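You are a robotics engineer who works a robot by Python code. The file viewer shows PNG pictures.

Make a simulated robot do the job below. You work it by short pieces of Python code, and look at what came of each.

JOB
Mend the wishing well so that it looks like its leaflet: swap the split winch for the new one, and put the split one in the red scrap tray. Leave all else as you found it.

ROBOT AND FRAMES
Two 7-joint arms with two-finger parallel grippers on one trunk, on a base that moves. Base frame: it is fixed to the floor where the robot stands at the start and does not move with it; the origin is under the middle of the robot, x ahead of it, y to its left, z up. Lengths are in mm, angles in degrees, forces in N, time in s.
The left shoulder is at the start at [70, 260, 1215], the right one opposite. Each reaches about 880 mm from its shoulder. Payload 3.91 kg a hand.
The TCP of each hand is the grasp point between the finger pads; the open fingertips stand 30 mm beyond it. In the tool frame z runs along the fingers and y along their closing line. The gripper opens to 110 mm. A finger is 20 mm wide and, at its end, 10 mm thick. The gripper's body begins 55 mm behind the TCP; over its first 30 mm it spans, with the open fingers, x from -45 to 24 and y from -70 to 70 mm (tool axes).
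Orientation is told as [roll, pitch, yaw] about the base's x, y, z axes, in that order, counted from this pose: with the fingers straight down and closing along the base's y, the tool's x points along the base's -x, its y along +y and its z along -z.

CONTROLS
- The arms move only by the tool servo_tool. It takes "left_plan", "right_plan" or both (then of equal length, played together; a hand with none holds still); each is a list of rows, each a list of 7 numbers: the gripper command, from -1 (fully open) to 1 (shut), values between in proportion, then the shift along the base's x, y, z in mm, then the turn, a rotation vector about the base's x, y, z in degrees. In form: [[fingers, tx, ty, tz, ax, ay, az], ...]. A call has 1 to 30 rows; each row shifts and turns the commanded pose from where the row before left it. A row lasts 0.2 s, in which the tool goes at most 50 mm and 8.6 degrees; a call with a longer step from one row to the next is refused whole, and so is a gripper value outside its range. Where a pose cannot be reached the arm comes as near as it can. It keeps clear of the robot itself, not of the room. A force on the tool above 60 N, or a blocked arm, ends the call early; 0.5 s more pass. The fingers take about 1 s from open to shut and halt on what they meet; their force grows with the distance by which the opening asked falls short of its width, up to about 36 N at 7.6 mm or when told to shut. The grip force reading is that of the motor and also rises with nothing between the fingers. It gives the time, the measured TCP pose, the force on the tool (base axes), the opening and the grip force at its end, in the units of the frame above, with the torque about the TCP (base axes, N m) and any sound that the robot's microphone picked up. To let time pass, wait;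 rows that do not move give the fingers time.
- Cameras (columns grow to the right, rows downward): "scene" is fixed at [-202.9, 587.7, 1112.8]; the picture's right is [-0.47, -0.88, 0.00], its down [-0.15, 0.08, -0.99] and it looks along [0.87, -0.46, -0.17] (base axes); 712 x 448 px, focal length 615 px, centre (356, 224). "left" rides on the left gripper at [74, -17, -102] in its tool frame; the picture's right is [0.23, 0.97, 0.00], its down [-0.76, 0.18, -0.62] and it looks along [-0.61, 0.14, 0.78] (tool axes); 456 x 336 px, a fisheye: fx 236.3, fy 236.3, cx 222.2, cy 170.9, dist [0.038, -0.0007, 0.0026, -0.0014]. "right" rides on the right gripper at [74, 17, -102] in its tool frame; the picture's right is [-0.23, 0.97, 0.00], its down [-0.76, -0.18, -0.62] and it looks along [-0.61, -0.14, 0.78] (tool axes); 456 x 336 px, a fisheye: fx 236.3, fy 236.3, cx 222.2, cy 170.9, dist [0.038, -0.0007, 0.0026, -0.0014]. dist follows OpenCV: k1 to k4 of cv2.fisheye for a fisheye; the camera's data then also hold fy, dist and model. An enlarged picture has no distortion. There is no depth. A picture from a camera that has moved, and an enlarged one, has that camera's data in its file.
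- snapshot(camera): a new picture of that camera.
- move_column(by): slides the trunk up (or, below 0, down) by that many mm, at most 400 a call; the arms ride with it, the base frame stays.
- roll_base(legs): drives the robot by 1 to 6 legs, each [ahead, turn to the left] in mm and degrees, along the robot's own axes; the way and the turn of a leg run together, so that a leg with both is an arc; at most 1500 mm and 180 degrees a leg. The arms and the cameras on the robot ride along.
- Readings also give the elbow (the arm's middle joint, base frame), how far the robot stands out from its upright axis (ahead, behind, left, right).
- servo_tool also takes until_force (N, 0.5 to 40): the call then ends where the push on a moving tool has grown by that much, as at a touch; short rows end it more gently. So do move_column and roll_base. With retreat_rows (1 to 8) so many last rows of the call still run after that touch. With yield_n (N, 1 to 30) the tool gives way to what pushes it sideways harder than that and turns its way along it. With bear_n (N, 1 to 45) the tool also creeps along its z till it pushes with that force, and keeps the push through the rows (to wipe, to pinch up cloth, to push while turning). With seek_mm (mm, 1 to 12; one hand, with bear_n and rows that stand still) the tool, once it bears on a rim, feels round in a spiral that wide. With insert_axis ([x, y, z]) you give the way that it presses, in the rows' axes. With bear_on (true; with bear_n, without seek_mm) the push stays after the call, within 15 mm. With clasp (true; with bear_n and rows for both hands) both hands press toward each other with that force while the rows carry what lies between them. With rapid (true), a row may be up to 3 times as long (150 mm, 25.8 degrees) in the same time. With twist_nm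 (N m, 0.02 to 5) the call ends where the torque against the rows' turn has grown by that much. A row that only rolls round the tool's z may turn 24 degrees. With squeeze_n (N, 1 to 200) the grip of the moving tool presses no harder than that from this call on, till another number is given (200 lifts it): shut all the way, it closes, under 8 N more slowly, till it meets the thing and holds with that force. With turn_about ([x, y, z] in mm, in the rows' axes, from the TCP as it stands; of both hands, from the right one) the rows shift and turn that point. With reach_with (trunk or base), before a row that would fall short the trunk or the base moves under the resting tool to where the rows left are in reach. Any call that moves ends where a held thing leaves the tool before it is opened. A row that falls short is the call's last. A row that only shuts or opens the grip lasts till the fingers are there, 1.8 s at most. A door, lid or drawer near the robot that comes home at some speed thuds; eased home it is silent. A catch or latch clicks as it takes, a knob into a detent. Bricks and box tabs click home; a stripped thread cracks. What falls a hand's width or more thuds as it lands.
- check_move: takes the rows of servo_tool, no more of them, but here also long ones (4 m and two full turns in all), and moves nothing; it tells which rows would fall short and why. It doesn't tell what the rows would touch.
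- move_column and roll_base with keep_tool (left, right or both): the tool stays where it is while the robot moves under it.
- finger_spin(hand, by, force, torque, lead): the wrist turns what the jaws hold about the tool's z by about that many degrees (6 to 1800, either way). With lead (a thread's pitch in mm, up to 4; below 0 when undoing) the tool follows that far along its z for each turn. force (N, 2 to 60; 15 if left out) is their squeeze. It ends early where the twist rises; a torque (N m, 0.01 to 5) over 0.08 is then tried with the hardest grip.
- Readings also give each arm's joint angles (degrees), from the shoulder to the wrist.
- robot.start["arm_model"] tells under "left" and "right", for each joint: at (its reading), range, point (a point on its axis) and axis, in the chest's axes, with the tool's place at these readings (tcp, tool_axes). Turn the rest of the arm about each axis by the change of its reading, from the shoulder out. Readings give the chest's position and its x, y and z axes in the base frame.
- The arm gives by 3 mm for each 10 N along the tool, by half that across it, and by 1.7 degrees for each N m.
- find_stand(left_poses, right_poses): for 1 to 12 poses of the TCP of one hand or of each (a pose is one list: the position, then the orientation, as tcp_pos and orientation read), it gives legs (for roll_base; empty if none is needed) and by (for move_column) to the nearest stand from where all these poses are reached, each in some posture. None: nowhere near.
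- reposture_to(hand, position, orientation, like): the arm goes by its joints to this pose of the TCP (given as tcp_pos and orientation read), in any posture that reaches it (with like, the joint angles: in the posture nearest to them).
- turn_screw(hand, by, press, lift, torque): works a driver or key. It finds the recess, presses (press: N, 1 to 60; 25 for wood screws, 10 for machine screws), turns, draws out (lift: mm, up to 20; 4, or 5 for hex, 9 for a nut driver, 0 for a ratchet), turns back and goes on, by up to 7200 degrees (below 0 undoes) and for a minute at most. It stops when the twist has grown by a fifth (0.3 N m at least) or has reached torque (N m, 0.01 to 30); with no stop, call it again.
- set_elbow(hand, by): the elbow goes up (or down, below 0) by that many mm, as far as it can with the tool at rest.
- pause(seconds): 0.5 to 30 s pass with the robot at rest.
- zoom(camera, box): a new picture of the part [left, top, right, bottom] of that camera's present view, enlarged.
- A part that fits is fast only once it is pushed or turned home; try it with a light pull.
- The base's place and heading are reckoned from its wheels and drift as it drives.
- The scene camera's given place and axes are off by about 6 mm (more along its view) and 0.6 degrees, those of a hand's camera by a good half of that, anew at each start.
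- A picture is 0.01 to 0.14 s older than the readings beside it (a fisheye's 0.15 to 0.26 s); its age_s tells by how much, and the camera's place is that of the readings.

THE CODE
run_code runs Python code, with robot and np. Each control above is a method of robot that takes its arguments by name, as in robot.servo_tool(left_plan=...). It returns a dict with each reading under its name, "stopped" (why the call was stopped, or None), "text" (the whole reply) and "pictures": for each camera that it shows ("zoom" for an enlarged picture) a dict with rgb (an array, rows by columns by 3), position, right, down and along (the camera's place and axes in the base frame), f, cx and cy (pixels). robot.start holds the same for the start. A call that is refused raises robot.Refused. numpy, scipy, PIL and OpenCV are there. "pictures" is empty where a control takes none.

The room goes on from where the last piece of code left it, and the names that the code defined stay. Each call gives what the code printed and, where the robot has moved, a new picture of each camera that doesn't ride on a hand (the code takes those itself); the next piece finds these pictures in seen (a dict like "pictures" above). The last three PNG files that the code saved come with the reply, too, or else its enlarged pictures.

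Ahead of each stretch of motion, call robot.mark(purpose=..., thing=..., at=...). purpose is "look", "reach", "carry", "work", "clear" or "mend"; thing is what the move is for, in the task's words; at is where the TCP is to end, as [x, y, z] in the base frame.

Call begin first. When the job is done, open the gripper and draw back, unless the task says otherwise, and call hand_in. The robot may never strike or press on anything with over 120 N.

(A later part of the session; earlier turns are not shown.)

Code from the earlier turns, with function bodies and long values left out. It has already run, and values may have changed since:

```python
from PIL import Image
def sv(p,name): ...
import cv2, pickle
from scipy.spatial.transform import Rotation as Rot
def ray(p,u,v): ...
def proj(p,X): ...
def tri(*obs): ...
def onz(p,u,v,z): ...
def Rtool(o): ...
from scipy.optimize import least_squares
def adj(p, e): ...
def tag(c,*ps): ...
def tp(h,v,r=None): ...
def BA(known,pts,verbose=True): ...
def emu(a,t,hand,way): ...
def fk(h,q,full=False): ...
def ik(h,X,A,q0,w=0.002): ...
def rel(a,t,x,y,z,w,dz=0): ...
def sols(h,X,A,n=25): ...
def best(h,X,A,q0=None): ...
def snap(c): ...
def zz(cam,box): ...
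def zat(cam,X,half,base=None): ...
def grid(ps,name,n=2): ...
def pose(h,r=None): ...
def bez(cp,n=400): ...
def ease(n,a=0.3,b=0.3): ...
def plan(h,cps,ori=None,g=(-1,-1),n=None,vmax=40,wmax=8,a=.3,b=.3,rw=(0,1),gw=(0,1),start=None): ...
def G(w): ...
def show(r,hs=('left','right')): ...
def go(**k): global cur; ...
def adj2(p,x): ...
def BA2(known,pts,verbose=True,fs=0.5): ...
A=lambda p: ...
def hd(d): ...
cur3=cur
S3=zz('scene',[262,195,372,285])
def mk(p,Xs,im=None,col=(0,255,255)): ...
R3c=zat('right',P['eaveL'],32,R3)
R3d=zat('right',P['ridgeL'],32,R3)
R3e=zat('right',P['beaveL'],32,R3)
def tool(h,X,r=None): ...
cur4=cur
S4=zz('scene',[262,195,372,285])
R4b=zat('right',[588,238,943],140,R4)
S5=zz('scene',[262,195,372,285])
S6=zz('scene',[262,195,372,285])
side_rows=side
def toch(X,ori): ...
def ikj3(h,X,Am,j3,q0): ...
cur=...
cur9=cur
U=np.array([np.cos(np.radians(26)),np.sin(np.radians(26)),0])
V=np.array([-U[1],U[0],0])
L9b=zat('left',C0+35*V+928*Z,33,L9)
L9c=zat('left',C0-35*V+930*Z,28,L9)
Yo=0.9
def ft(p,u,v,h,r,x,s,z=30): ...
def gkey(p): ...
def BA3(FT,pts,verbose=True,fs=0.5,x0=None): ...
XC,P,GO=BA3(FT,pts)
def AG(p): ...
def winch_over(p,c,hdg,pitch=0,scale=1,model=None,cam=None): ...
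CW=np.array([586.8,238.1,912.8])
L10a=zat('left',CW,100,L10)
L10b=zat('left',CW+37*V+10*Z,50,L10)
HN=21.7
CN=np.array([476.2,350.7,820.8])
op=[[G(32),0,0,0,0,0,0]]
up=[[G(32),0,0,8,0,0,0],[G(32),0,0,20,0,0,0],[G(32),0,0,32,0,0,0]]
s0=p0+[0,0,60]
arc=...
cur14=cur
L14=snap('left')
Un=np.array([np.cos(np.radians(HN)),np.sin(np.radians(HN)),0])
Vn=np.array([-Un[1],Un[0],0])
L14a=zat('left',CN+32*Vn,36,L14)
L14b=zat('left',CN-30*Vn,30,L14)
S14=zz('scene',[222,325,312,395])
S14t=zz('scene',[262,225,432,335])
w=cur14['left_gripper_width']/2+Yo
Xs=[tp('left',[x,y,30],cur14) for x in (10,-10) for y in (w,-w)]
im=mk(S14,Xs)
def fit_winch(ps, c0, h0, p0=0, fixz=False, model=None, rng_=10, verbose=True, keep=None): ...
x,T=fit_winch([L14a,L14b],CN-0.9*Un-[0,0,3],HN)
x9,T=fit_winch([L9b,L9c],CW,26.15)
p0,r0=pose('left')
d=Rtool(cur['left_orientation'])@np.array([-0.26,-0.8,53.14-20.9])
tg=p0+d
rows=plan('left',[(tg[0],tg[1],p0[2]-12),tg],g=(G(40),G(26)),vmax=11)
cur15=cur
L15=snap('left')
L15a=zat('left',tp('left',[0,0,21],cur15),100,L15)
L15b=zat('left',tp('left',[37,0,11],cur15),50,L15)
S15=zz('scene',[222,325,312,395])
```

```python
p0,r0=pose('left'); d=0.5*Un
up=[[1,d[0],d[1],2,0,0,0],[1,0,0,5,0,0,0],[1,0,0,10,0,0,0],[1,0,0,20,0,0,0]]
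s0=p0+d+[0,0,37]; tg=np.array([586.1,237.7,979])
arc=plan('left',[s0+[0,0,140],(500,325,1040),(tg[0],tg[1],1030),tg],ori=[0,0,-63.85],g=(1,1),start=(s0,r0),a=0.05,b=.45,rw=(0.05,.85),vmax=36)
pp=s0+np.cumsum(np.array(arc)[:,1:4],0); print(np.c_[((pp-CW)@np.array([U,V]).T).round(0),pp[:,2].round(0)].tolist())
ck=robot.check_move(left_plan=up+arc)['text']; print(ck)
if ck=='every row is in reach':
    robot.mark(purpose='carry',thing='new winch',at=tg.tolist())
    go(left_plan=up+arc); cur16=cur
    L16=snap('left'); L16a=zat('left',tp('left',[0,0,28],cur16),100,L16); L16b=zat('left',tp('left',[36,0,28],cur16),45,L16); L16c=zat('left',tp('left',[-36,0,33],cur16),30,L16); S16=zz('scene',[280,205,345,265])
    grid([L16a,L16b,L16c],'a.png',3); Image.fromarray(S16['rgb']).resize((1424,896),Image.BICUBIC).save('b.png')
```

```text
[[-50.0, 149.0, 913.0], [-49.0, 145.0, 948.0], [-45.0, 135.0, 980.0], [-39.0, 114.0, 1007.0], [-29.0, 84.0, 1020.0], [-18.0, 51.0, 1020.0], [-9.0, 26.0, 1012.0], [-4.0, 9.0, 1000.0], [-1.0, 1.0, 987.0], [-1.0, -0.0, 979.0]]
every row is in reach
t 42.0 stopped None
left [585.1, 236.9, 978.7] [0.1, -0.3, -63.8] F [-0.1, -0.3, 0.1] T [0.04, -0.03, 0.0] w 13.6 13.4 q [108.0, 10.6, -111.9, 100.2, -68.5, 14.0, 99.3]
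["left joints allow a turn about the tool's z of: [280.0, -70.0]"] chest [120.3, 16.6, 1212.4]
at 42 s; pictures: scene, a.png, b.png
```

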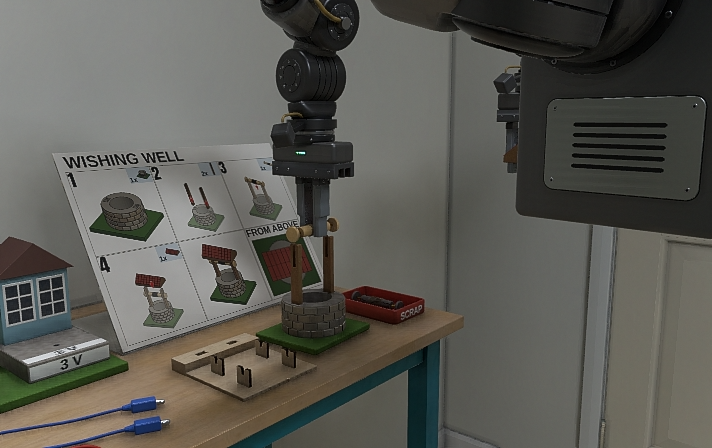

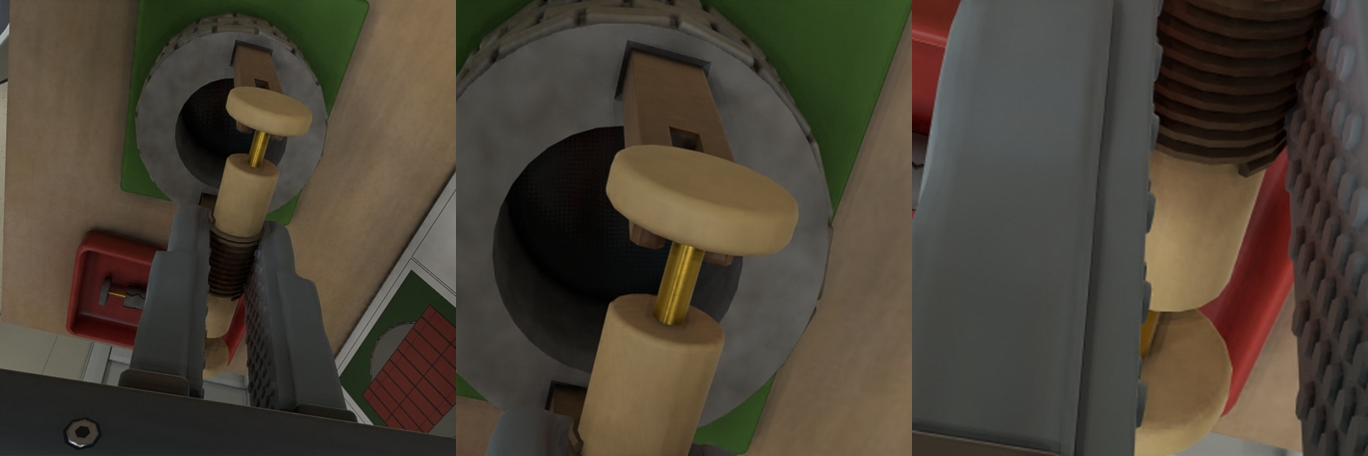

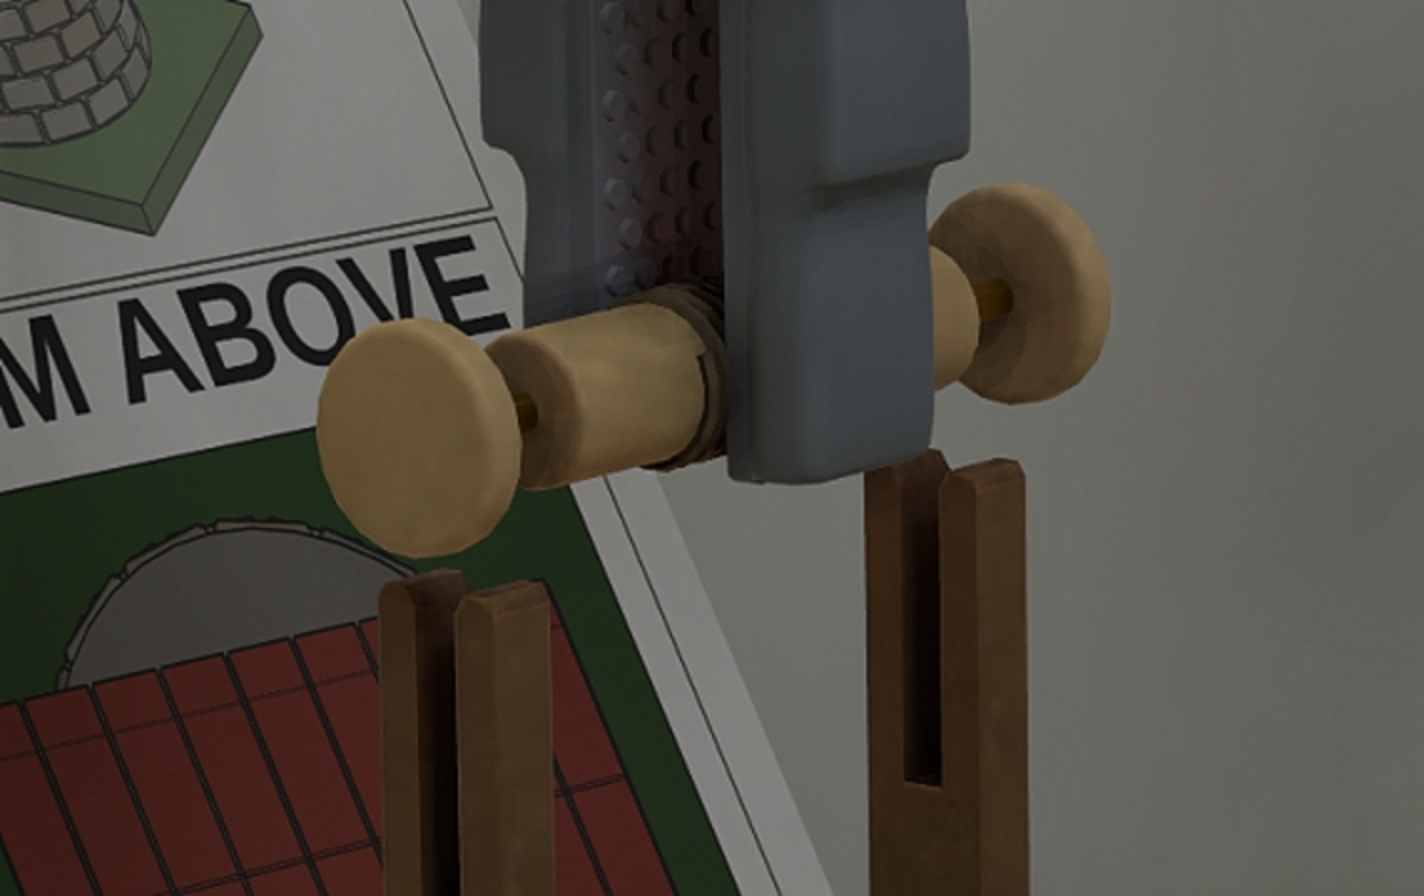

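```python
cg=tp('left',[0,0,21],cur16)
L16d=zat('left',tp('left',[33,0,21],cur16),42,L16)
xh,T=fit_winch([L16d,L16c],cg,26.2,keep=lambda j: j>=24 or j%12<6 or j>=12); print('hand fit tool',tool('left',xh[:3],cur16).round(2))
def post_pts(c,hdg=26.15):
    h=np.radians(hdg); u=np.array([np.cos(h),np.sin(h),0]); v=np.array([-u[1],u[0],0]); out=[]
    for sv_ in (36,-36):
        for a in (-7.2,-2.25,2.25,7.2):
            for b in (-4.5,4.5):
                for z in np.arange(911,941.5,3): out.append(np.array([c[0],c[1],z])+a*u+(sv_+b)*v)
        for a in (-4.7,4.7):
            for b in np.linspace(-3.2,3.2,5): out.append(np.array([c[0],c[1],942.5])+a*u+(sv_+b)*v)
    return out
def dots(p,Xs,im,scale,col=(255,255,0),cam=None):
    q=cam or AG(p)
    for X in Xs:
        u,v=(proj(q,X)+.5)*scale-.5
        if abs(u)<3000 and abs(v)<3000: cv2.circle(im,(int(u*16),int(v*16)),16,col,-1,cv2.LINE_AA,4)
    return im
CP=np.array([586.7,238.0,0])
grid([dots(L9b,post_pts(CP),winch_over(L9b,x9[:3],x9[3],scale=1.5),1.5),dots(L16d,post_pts(CP),winch_over(L16d,xh[:3],xh[3],scale=1.5),1.5)],'a.png')
Image.fromarray(dots(S16,post_pts(CP),winch_over(S16,xh[:3],xh[3],scale=2),2)).save('b.png')
print('offset u,v',(xh[:3]-CP)@U,(xh[:3]-CP)@V)
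```

```text
fit [585.14 237.71 958.61  26.77   1.2 ] n 49 med 0.62
hand fit tool [ 0.81  0.36 20.09]
offset u,v -1.5280438647435155 0.4212727597232827
at 42 s; pictures: a.png, b.png
```

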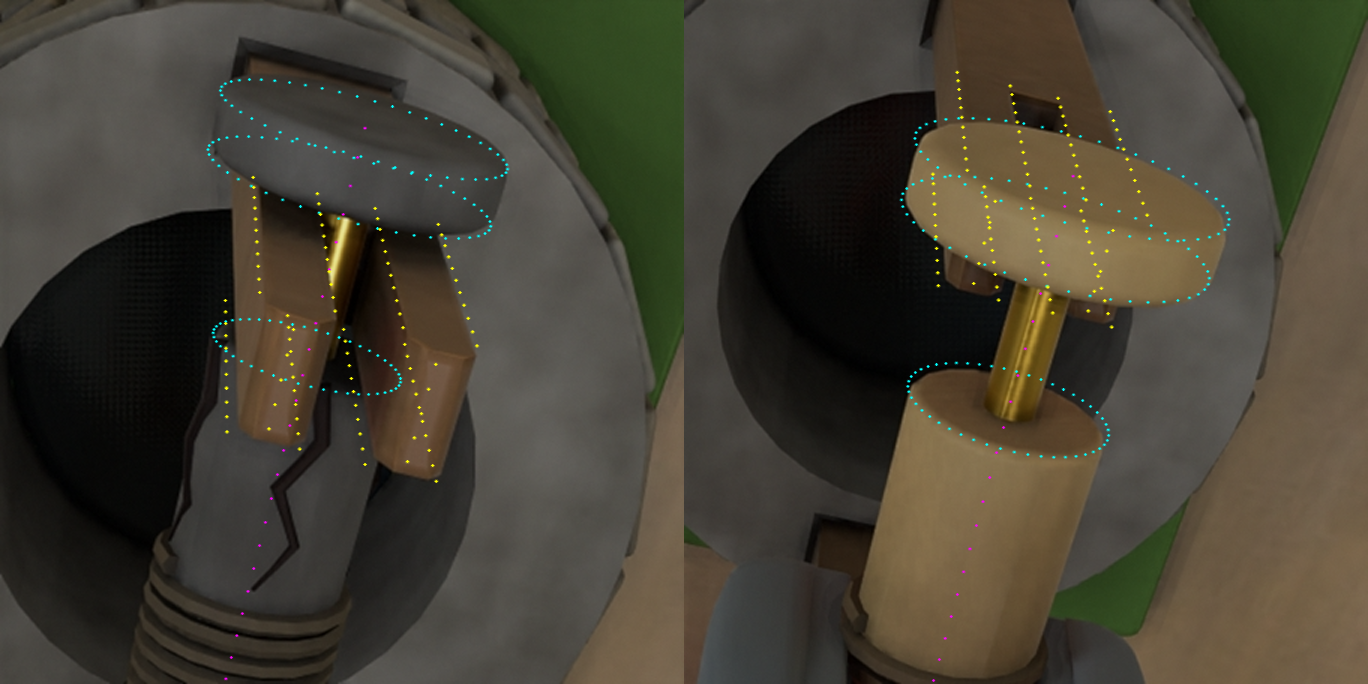

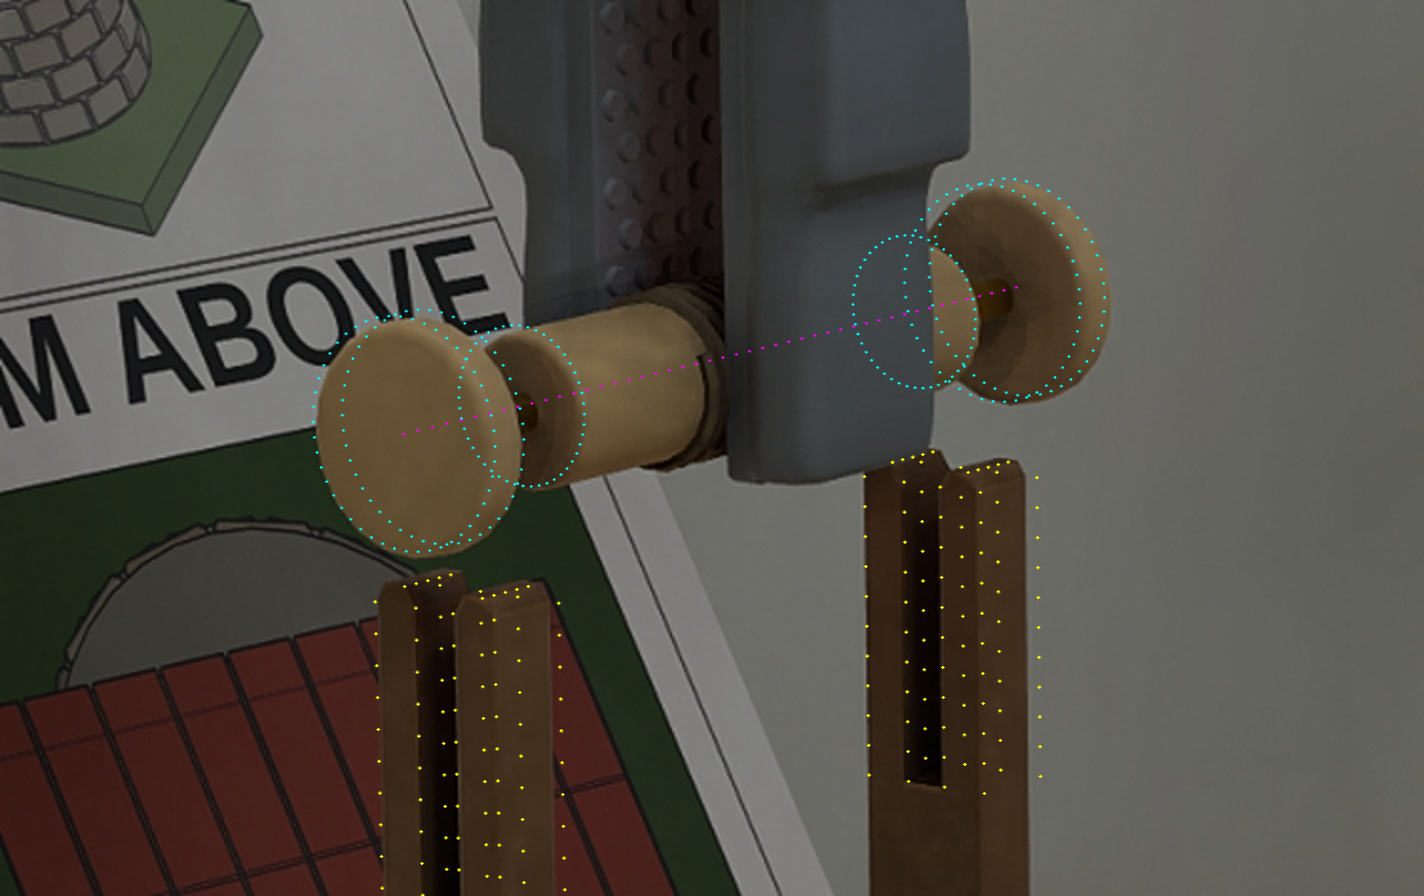

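```python
d=2.0*U-0.3*V
robot.mark(purpose='carry',thing='new winch',at=[587,237.6,933.5])
go(left_plan=[[1,d[0]*.7,d[1]*.7,-1.5,0,0,0],[1,d[0]*.3,d[1]*.3,-3,0,0,0],[1,0,0,-4,0,0,0],[1,0,0,-4,0,0,0]],until_force=2.5); cur17=cur
L17=snap('left'); L17b=zat('left',tp('left',[33,0,21],cur17),42,L17); S17=zz('scene',[280,215,345,275])
Image.fromarray(L17b['rgb']).resize((912,912),Image.BICUBIC).save('a.png'); Image.fromarray(S17['rgb']).resize((1424,896),Image.BICUBIC).save('b.png')
```

```text
t 43.3 stopped None
left [588.5, 237.0, 967.2] [0.1, -0.2, -63.8] F [0.0, -0.4, 0.1] T [0.01, 0.01, -0.03] w 13.6 13.3 q [106.9, 10.0, -113.6, 99.4, -66.9, 13.0, 99.0]
["left joints allow a turn about the tool's z of: [280.0, -70.0]"] chest [121.4, 16.6, 1215.7]
at 43 s; pictures: scene, a.png, b.png
```

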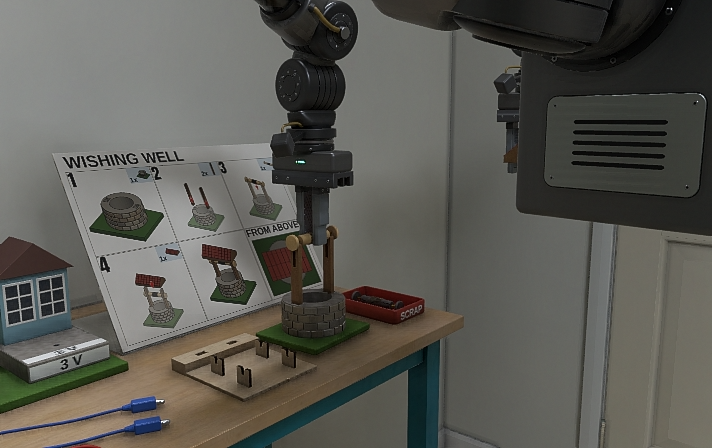

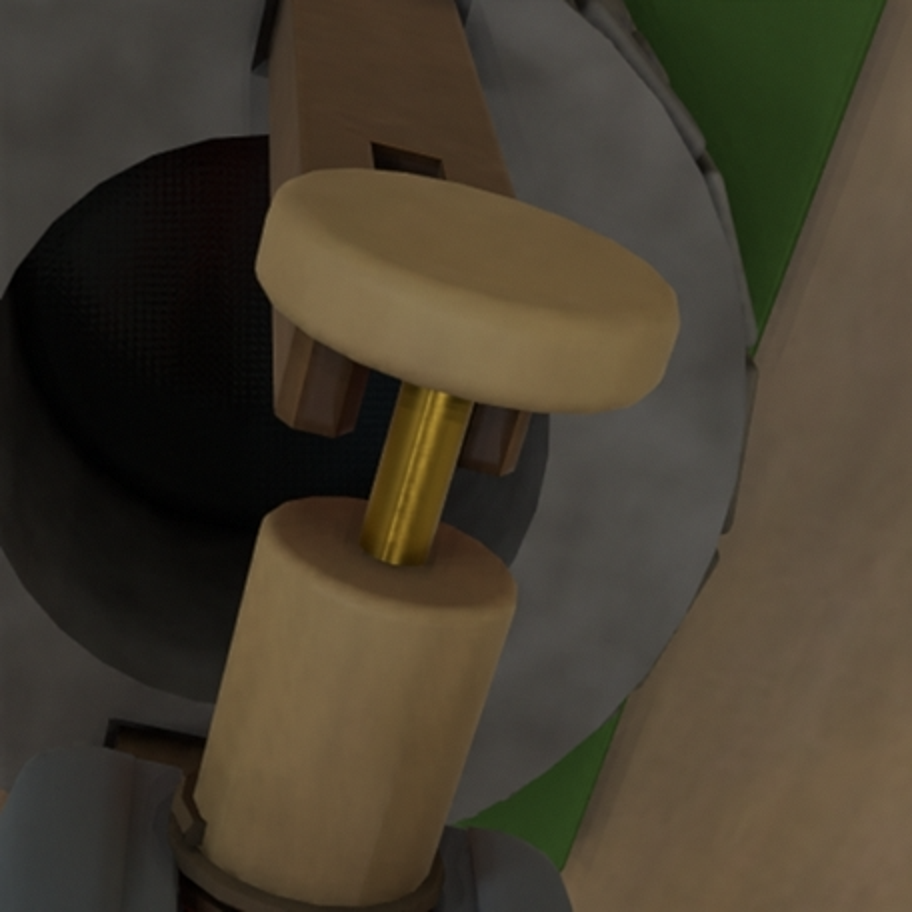

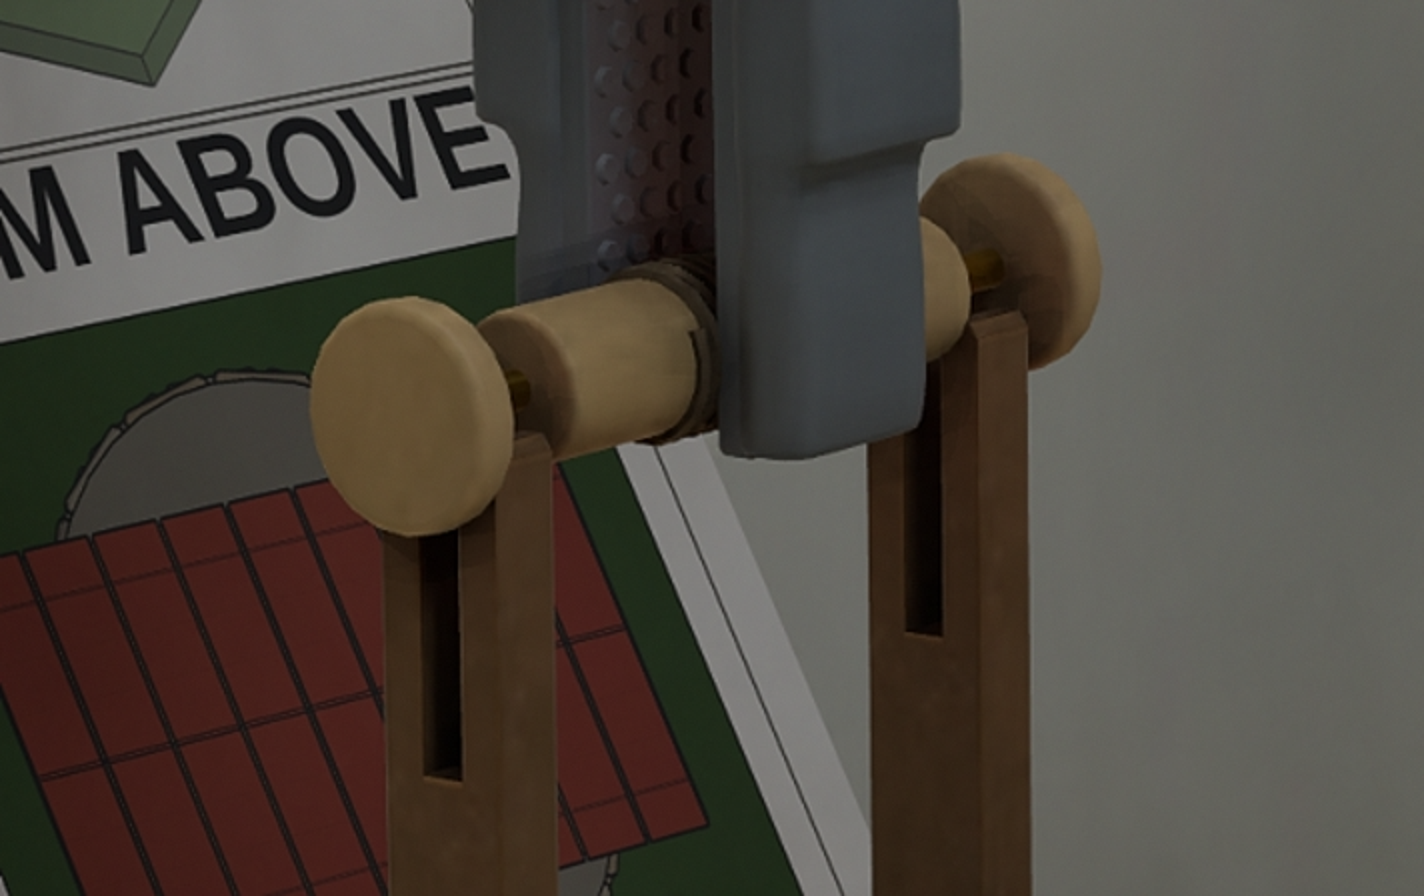

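```python
go(left_plan=[[1,0,0,-3,0,0,0],[1,0,0,-4,0,0,0]]+[[1,0,0,-4.8,0,0,0]]*4+[[1,0,0,-3,0,0,0]]+[[1,0,0,-1.7,0,0,0]]*4,until_force=2.5); cur18=cur
L18=snap('left'); L18b=zat('left',tp('left',[37,0,11],cur18),50,L18); S18=zz('scene',[282,228,342,283])
grid([L10b,L18b],'a.png'); Image.fromarray(winch_over(S18,CW,26.15,scale=2)).save('b.png')
```

```text
t 46.0 stopped stopped in row 11 (left hand): the force on the tool changed by as much as was asked; the commanded pose now lies on the row's line, as far along as the tool got
left [588.5, 236.6, 932.5] [0.1, -0.2, -63.8] F [-0.4, -0.3, 1.4] T [0.02, -0.01, -0.04] w 13.6 13.6 q [103.3, 9.6, -114.9, 98.0, -65.7, 9.7, 98.1]
["left joints allow a turn about the tool's z of: [280.0, -70.0]", "stopped in row 11 (left hand): the force on the tool changed by as much as was asked; the commanded pose now lies on the row's line, as far along as the tool got"] chest [121.3, 16.7, 1215.6]
at 46 s; pictures: scene, a.png, b.png
```

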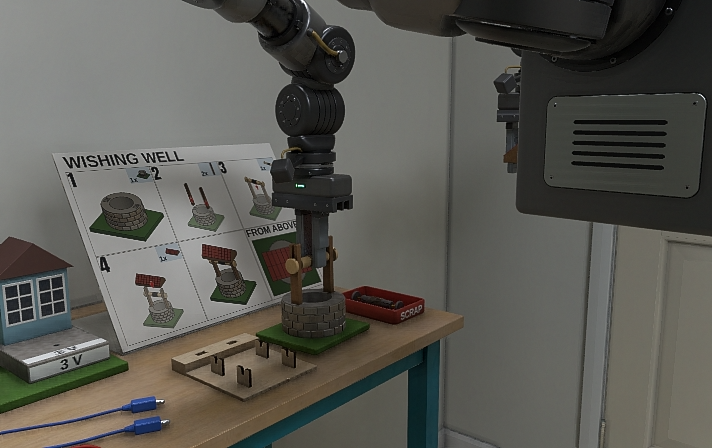

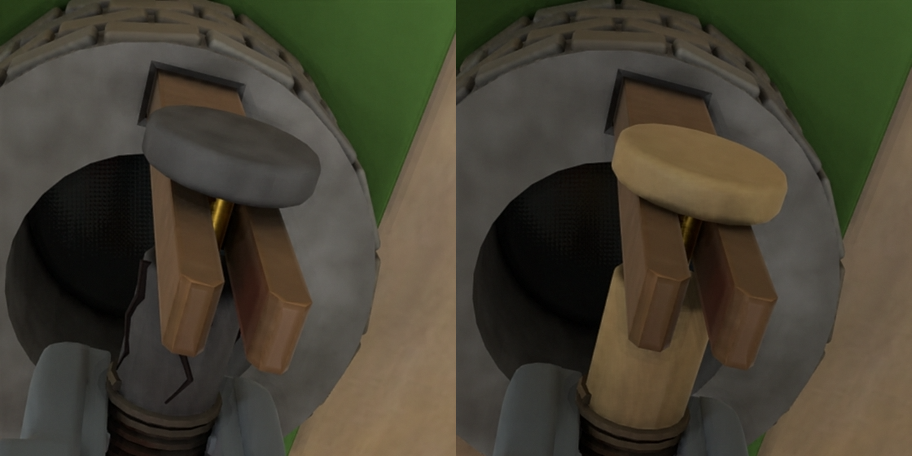

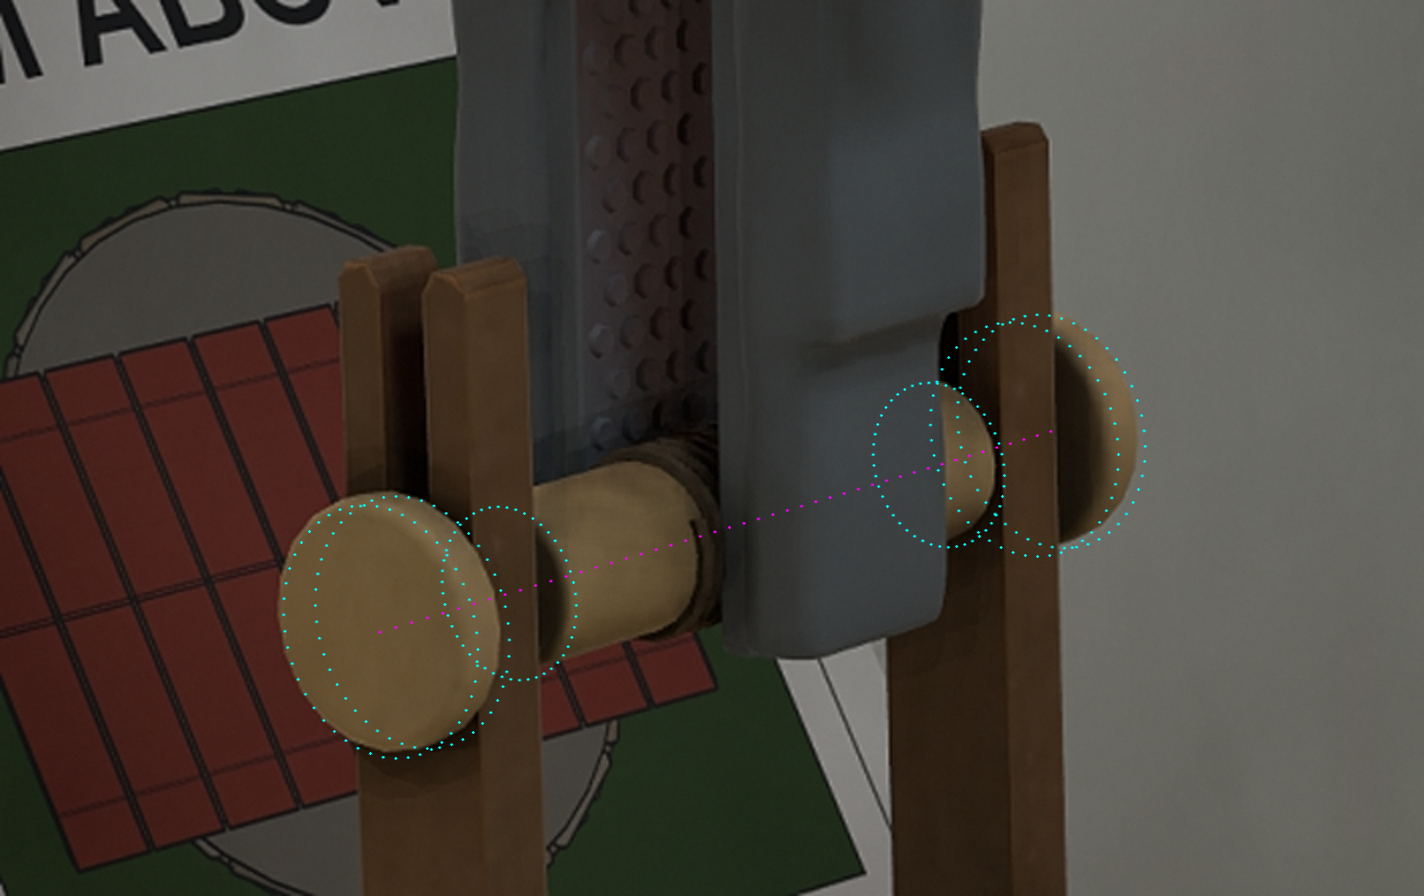

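```python
robot.mark(purpose='clear',thing='new winch',at=[588,237,933])
go(left_plan=[[G(34),0,0,0,0,0,0]]); cur19=cur
L19=snap('left'); L19b=zat('left',tp('left',[37,0,11],cur19),50,L19); L19c=zat('left',tp('left',[-36,0,11],cur19),32,L19); S19=zz('scene',[282,228,342,283])
grid([L19b,L19c],'a.png'); Image.fromarray(dots(S19,post_pts(CP),winch_over(S19,CW,26.15,scale=2),2)).save('b.png')
```

```text
t 46.8 stopped None
left [588.6, 236.4, 932.4] [0.1, -0.2, -63.8] F [0.5, 0.8, 1.6] T [-0.01, 0.02, 0.03] w 33.6 0.0 q [103.2, 9.6, -114.9, 98.0, -65.6, 9.7, 98.1]
["left joints allow a turn about the tool's z of: [280.0, -70.0]"] chest [121.3, 16.7, 1215.6]
at 47 s; pictures: scene, a.png, b.png
```

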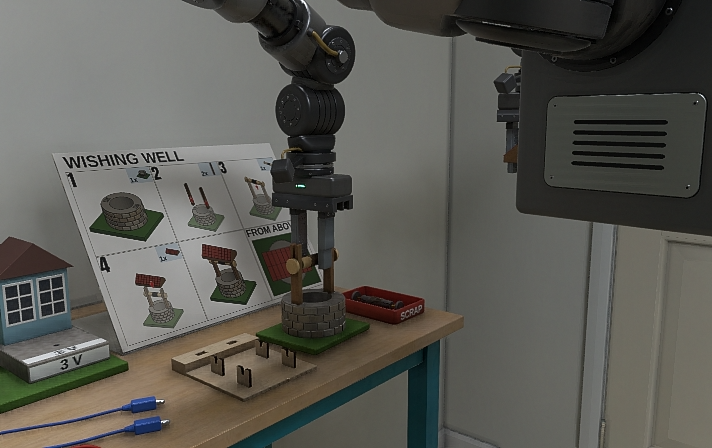

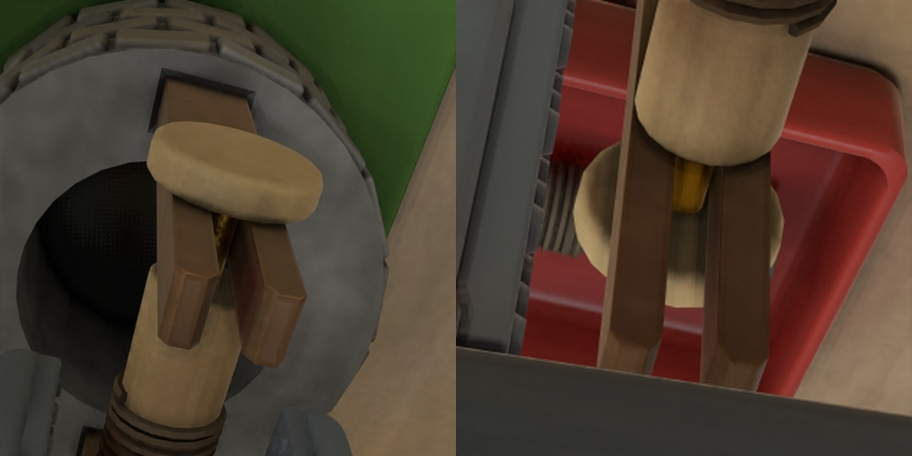

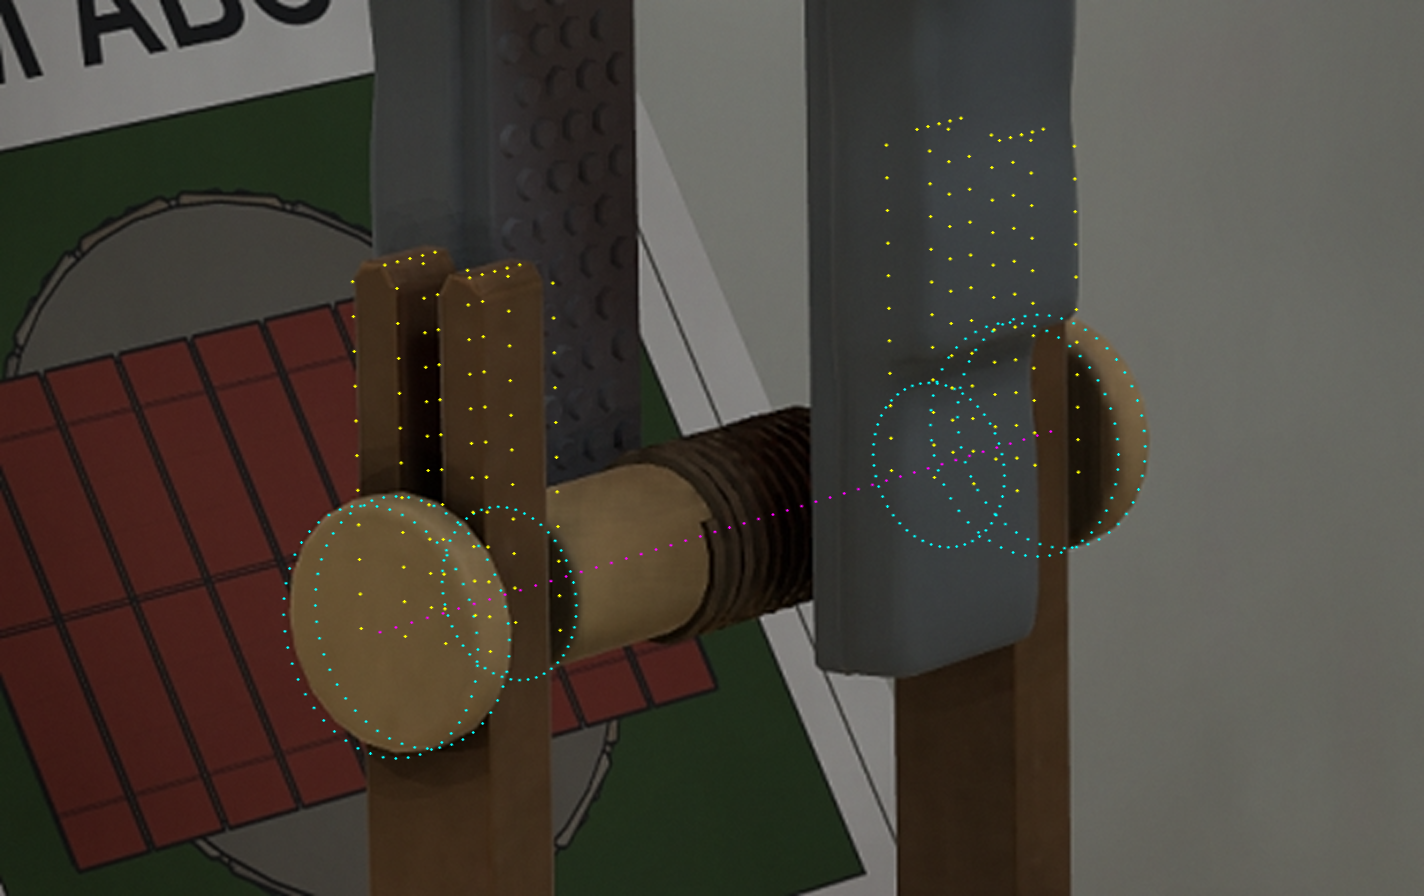

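```python
p0,r0=pose('left')
upL=[[G(34),0,0,8,0,0,0],[G(34),0,0,20,0,0,0],[G(34),0,0,32,0,0,0]]
s0=p0+[0,0,60]
arcL=plan('left',[s0+[0,0,60],(540,320,1065),(450,490,1070)],g=(G(34),-1),start=(s0,r0),a=0,b=.4,vmax=45,gw=(.15,1))
back=[[1,-r[1],-r[2],-r[3],0,0,0] for r in side_rows[::-1]]
rowsR=[[1,0,0,0,0,0,0]]*2+back
rowsL=upL+arcL; rowsL+=[[-1,0,0,0,0,0,0]]*(len(rowsR)-len(rowsL))
pl=p0+np.cumsum(np.array(rowsL)[:,1:4],0); pr=pose('right')[0]+np.cumsum(np.array(rowsR)[:,1:4],0)
print(len(rowsL),len(rowsR),np.linalg.norm(pl-pr,axis=1).round(0),pr[-5:].round(0))
ck=robot.check_move(left_plan=rowsL,right_plan=rowsR)['text']; print(ck)
```

```text
15 15 [403. 398. 381. 372. 375. 374. 372. 371. 371. 363. 347. 324. 302. 300.
 304.] [[ 579.  157. 1041.]
 [ 582.  197. 1030.]
 [ 585.  228. 1006.]
 [ 586.  237.  981.]
 [ 586.  238.  968.]]
every row is in reach
at 47 s; pictures: scene
```

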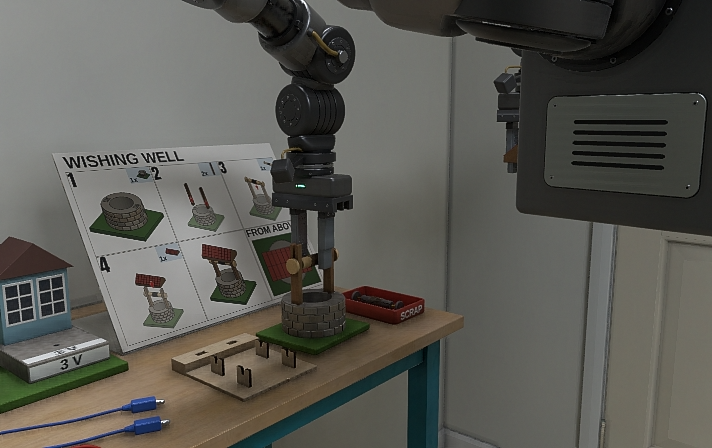

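```python
last=np.array(rowsR[-1]); rR=rowsR[:-1]+[[1,*(last[1:]*.68)],[1,*(last[1:]*.32)]]; rR=[[float(v) for v in r] for r in rR]
rL=rowsL+[[-1,0,0,0,0,0,0]]
robot.mark(purpose='carry',thing='roof of the wishing well',at=[587,238,966])
go(left_plan=rL,right_plan=rR); cur20=cur
S20=zz('scene',[262,195,372,285]); R20=snap('right'); R20b=zat('right',tp('right',[0,0,0],cur20),140,R20)
grid([S6,S20],'a.png'); grid([R4b,R20b],'b.png')
def gray(p): return cv2.cvtColor(p['rgb'],cv2.COLOR_RGB2GRAY).astype(np.float32)
def shift(pa,pb,box):
    x0,y0,x1,y1=box; a=gray(pa); b=gray(pb); m=cv2.matchTemplate(b,a[y0:y1,x0:x1],cv2.TM_CCOEFF_NORMED); _,mx,_,(x,y)=cv2.minMaxLoc(m)
    f=lambda l,c,r: 0.5*(l-r)/(l-2*c+r)
    return round(x+f(m[y,x-1],m[y,x],m[y,x+1])-x0,2),round(y+f(m[y-1,x],m[y,x],m[y+1,x])-y0,2),round(mx,3)
print('roof left',shift(S6,S20,(200,90,380,200)),'roof right',shift(S6,S20,(480,80,535,175)),'px/mm',S6['f']/870)
print('posts',shift(S6,S20,(215,400,300,445)),shift(S6,S20,(375,370,450,445)))
```

```text
t 50.5 stopped None
left [449.7, 491.1, 1070.5] [0.1, -0.2, -63.5] F [-0.2, 0.0, 0.2] T [-0.01, -0.06, -0.01] w 109.7 0.0 q [132.6, 50.1, -126.9, 119.9, -74.9, 21.2, 74.8]
right [586.0, 239.2, 966.9] [0.0, -0.2, -64.0] F [-0.3, 0.0, 0.4] T [0.0, -0.02, 0.01] w 56.0 21.9 q [108.2, -17.1, -117.6, 73.9, -62.5, 25.6, -97.2]
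["left joints allow a turn about the tool's z of: [240.0, -90.0]", "right joints allow a turn about the tool's z of: [280.0, -80.0]"] chest [121.3, 17.1, 1215.2]
roof left (np.float32(-2.22), np.float32(-3.79), 0.942) roof right (np.float32(-1.76), np.float32(-3.51), 0.972) px/mm 3.5212643678160918
posts (np.float32(-0.01), np.float32(-0.02), 0.982) (np.float32(0.18), np.float32(-0.05), 0.987)
at 51 s; pictures: scene, a.png, b.png
```

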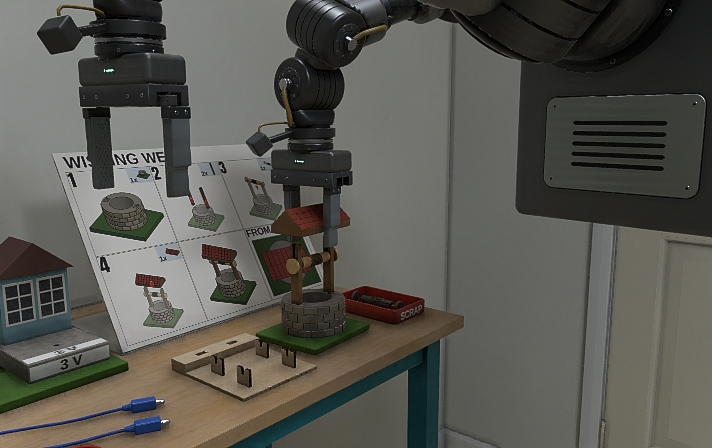

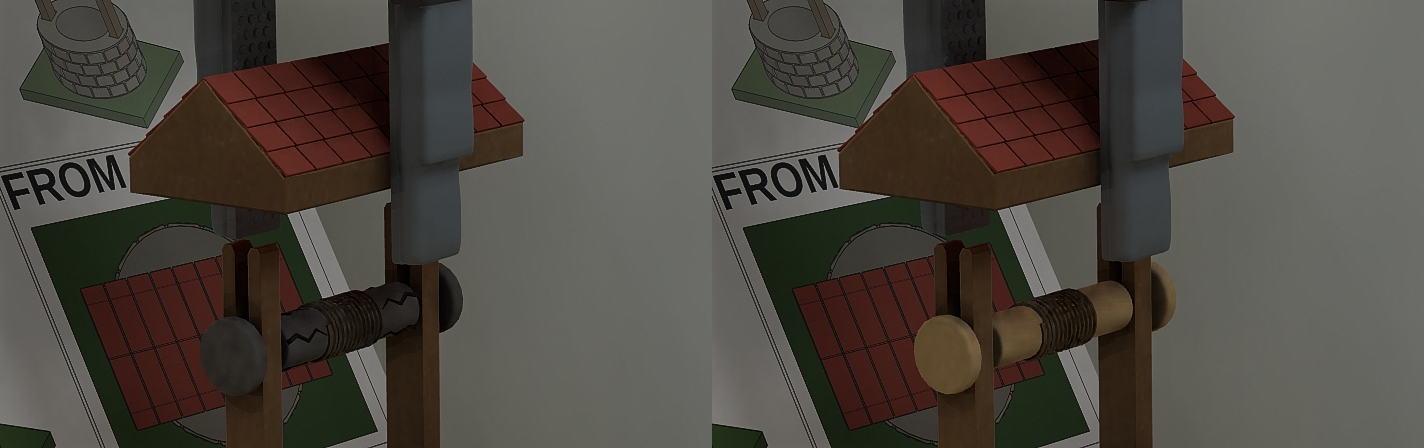

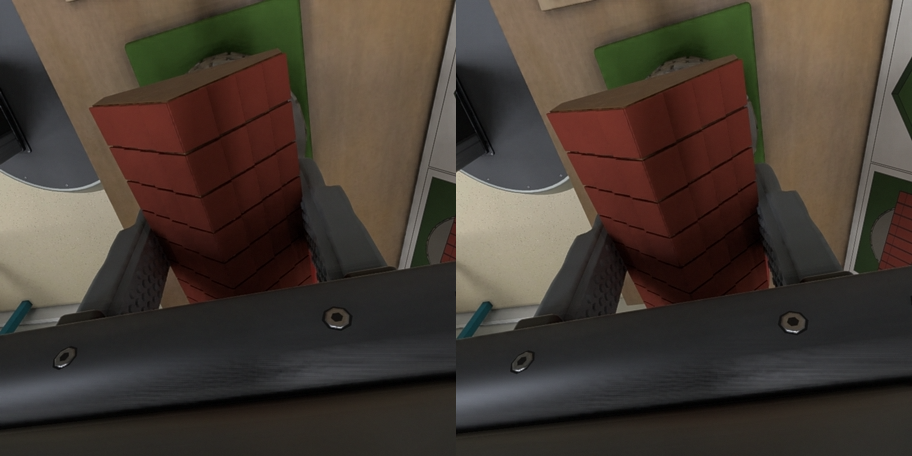

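```python
g1=P['green1']; g3=onz(AG(R3e),250,16,810.1); print(g1,g3)
R20c=zat('right',g1,32,R20); R20e=zat('right',g3,32,R20)
def ortho(p,c,half=14,res=0.1,dz=0):
    q=adj2(p,XC); n=int(2*half/res); gx=(np.arange(n)-n/2)*res
    X=c+gx[None,:,None]*U+gx[:,None,None]*(-V); d=X-(q['position']+[0,0,dz])
    cc=np.stack([d@q['right'],d@q['down'],d@q['along']],-1)
    return cv2.remap(p['rgb'],(q['cx']+q['f']*cc[...,0]/cc[...,2]).astype(np.float32),(q['cy']+q['f']*cc[...,1]/cc[...,2]).astype(np.float32),cv2.INTER_CUBIC)
ims=[]
for c,pa,pb in ((g1,R3c,R20c),(g3,R3e,R20e)):
    o3=ortho(pa,c); o4=ortho(R4b,c); o20=ortho(pb,c); o20b=ortho(R20b,c); ims+=[o3,o4,o20,o20b]
    print('3->20',shift({'rgb':o3},{'rgb':o20},(100,115,200,220)),'4->20',shift({'rgb':o4},{'rgb':o20b},(80,80,200,200)))
grid(ims,'a.png',4)
print(cur3['right_tcp_pos'],cur4['right_tcp_pos'],cur20['right_tcp_pos'],cur3['right_orientation'],cur4['right_orientation'],cur20['right_orientation'])
print('S3->S4',shift(S3,S4,(200,170,380,290)),'S4->S6',shift(S4,S6,(200,170,380,280)),'S3->S20',shift(S3,S20,(200,170,380,280)))
q=AG(S6); print(proj(q,[560,280,967])-proj(q,[560,280,943]))
```

```text
[510.4115543  271.43376261 810.094723  ] [608.4 319.4 810.1]
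3->20 (np.float32(-2.05), np.float32(11.69), 0.706) 4->20 (np.float32(-2.96), np.float32(4.02), 0.993)
3->20 (np.float32(-41.93), np.float32(-112.96), 0.869) 4->20 (np.float32(66.43), np.float32(-28.12), 0.991)
[587.4, 238.6, 943.2] [585.8, 237.8, 943.0] [586.0, 239.2, 966.9] [0.1, -0.1, -64.1] [0.0, -0.2, -64.0] [0.0, -0.2, -64.0]
S3->S4 (np.float32(-1.74), np.float32(-1.17), 0.928) S4->S6 (np.float32(0.76), np.float32(-82.76), 0.79) S3->S20 (np.float32(-3.33), np.float32(-87.8), 0.775)
[ -2.10837117 -87.21781442]
at 51 s; pictures: a.png
```

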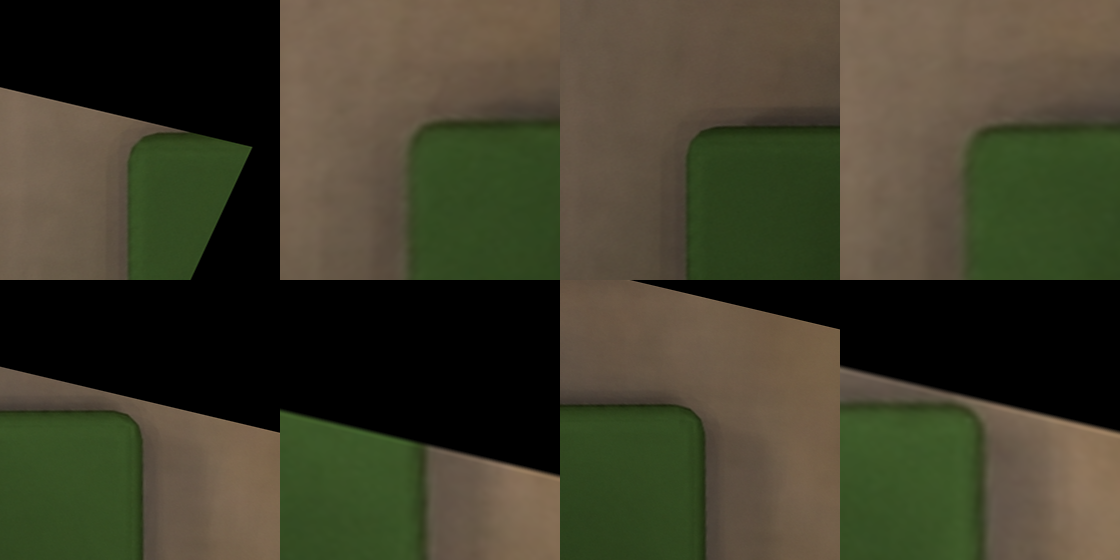

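```python
def tcp_from_cam(p,h='right'):
    Mt=np.array([[-0.2267,0.9739,0],[-0.7616,-0.1772,-0.6234],[-0.6071,-0.1413,0.7820]])
    M=np.array([p['right'],p['down'],p['along']]); Rm=M.T@Mt
    return p['position']-Rm@np.array([74,17,-102]), Rot.from_matrix(Rm@np.diag([-1.,1,-1])).as_euler('xyz',degrees=True)
for n,p in (('3',R3c),('4',R4b),('20',R20c)):
    t,o=tcp_from_cam(p); print(n,p['position'],t.round(1),o.round(2),((t-CW)@np.array([U,V]).T).round(2))
# vertical edges of the roof in the scene
def vedge(p,x0,x1,y0,y1):
    g=p['rgb'][y0:y1,x0:x1].astype(float).mean(0); d=np.linalg.norm(np.diff(g,axis=0),axis=1); k=np.argmax(d); w=d[max(0,k-2):k+3]**2; return round(x0+.5+(np.arange(max(0,k-2),k+3)[:len(w)]*w).sum()/w.sum(),2)
for n,p,dy in (('3',S3,0),('4',S4,0),('5',S5,-18),('6',S6,-82),('20',S20,-86)):
    print(n,vedge(p,122,142,248+dy,268+dy),vedge(p,512,534,208+dy,228+dy))
q=AG(S6)
for k in ('bebotL','ebotR'): print(k,[proj(q,P[k]+[0,0,5+z]).round(2) for z in (0,5,23,24)])
```

```text
3 [ 571.   311.2 1044.2] [588.2 237.1 942.3] [  0.05  -0.1  -64.11] [ 0.8  -1.52]
4 [ 570.   313.7 1044.5] [587.2 239.3 942.8] [ -0.03  -0.22 -64.1 ] [0.87 0.95]
20 [ 568.5  314.1 1068.9] [585.7 239.8 967.1] [  0.    -0.19 -64.07] [-0.21  2.01]
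3 131.4 522.57
4 129.85 521.18
5 127.89 520.48
6 129.5 522.49
20 126.53 520.6
bebotL [array([132.11, 256.61]), array([131.58, 238.86]), array([129.65, 174.69]), array([129.55, 171.11])]
ebotR [array([523.08, 216.68]), array([522.96, 199.98]), array([522.5, 139.6]), array([522.47, 136.24])]
at 51 s; pictures: none, as the robot has not moved
```

```python
dzr=24.4
ims=[]
for k,pa in (('eaveL',R3c),('ridgeL',R3d),('beaveL',R3e)):
    c=P[k].copy(); pb=zat('right',c+[0,0,dzr],32,R20)
    # put each camera at its height above the roof as read at the grip
    oa=ortho(pa,c,half=7,res=.05,dz=(943.0-tcp_from_cam(pa)[0][2])); ob=ortho(pb,c+[0,0,dzr],half=7,res=.05,dz=(943.0+dzr-tcp_from_cam(pb)[0][2])); ims.append(np.vstack([oa,ob]))
    print(k,np.array(shift({'rgb':oa},{'rgb':ob},(90,90,190,190)))*[.05,-.05,1])
Image.fromarray(np.hstack(ims)).save('a.png')
```

```text
eaveL [-0.278       2.14650002  0.919     ]
ridgeL [-0.372       2.22700005  0.968     ]
beaveL [-0.20650001  2.18999996  0.924     ]
at 51 s; pictures: a.png
```

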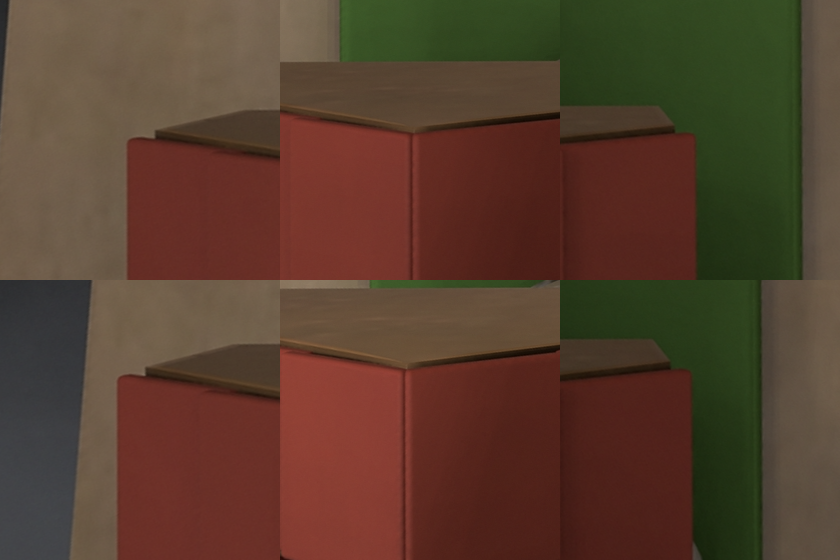

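```python
d=0.55*U-1.5*V
robot.mark(purpose='carry',thing='roof of the wishing well',at=[587,238.3,943])
go(right_plan=[[1,d[0]*.6,d[1]*.6,-3,0,0,0],[1,d[0]*.4,d[1]*.4,-4.5,0,0,0],[1,0,0,-4.5,0,0,0],[1,0,0,-3,0,0,0],[1,0,0,-2.5,0,0,0],[1,0,0,-2.5,0,0,0],[1,0,0,-2,0,0,0]]+[[1,0,0,-1.5,0,0,0]]*3,until_force=4); cur21=cur
S21=zz('scene',[262,195,372,285]); grid([S3,S21],'a.png')
print('vs first seat',shift(S3,S21,(140,200,380,290)),shift(S3,S21,(495,170,535,240)),'posts',shift(S3,S21,(215,400,300,445)),shift(S3,S21,(375,370,450,445)))
```

```text
t 53.3 stopped stopped in row 10 (right hand): the force on the tool changed by as much as was asked; the commanded pose now lies on the row's line, as far along as the tool got
right [587.5, 237.7, 943.2] [0.0, -0.2, -64.0] F [-0.3, 0.9, 0.0] T [0.02, 0.0, 0.01] w 56.0 22.1 q [105.5, -17.4, -119.2, 73.1, -61.3, 23.6, -97.5]
["right joints allow a turn about the tool's z of: [280.0, -80.0]", "stopped in row 10 (right hand): the force on the tool changed by as much as was asked; the commanded pose now lies on the row's line, as far along as the tool got"] chest [120.8, 17.1, 1213.6]
vs first seat (np.float32(-0.48), np.float32(-0.18), 0.909) (np.float32(-0.73), np.float32(-0.39), 0.974) posts (np.float32(-0.02), np.float32(-0.02), 0.98) (np.float32(-0.0), np.float32(-0.03), 0.998)
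at 53 s; pictures: scene, a.png
```

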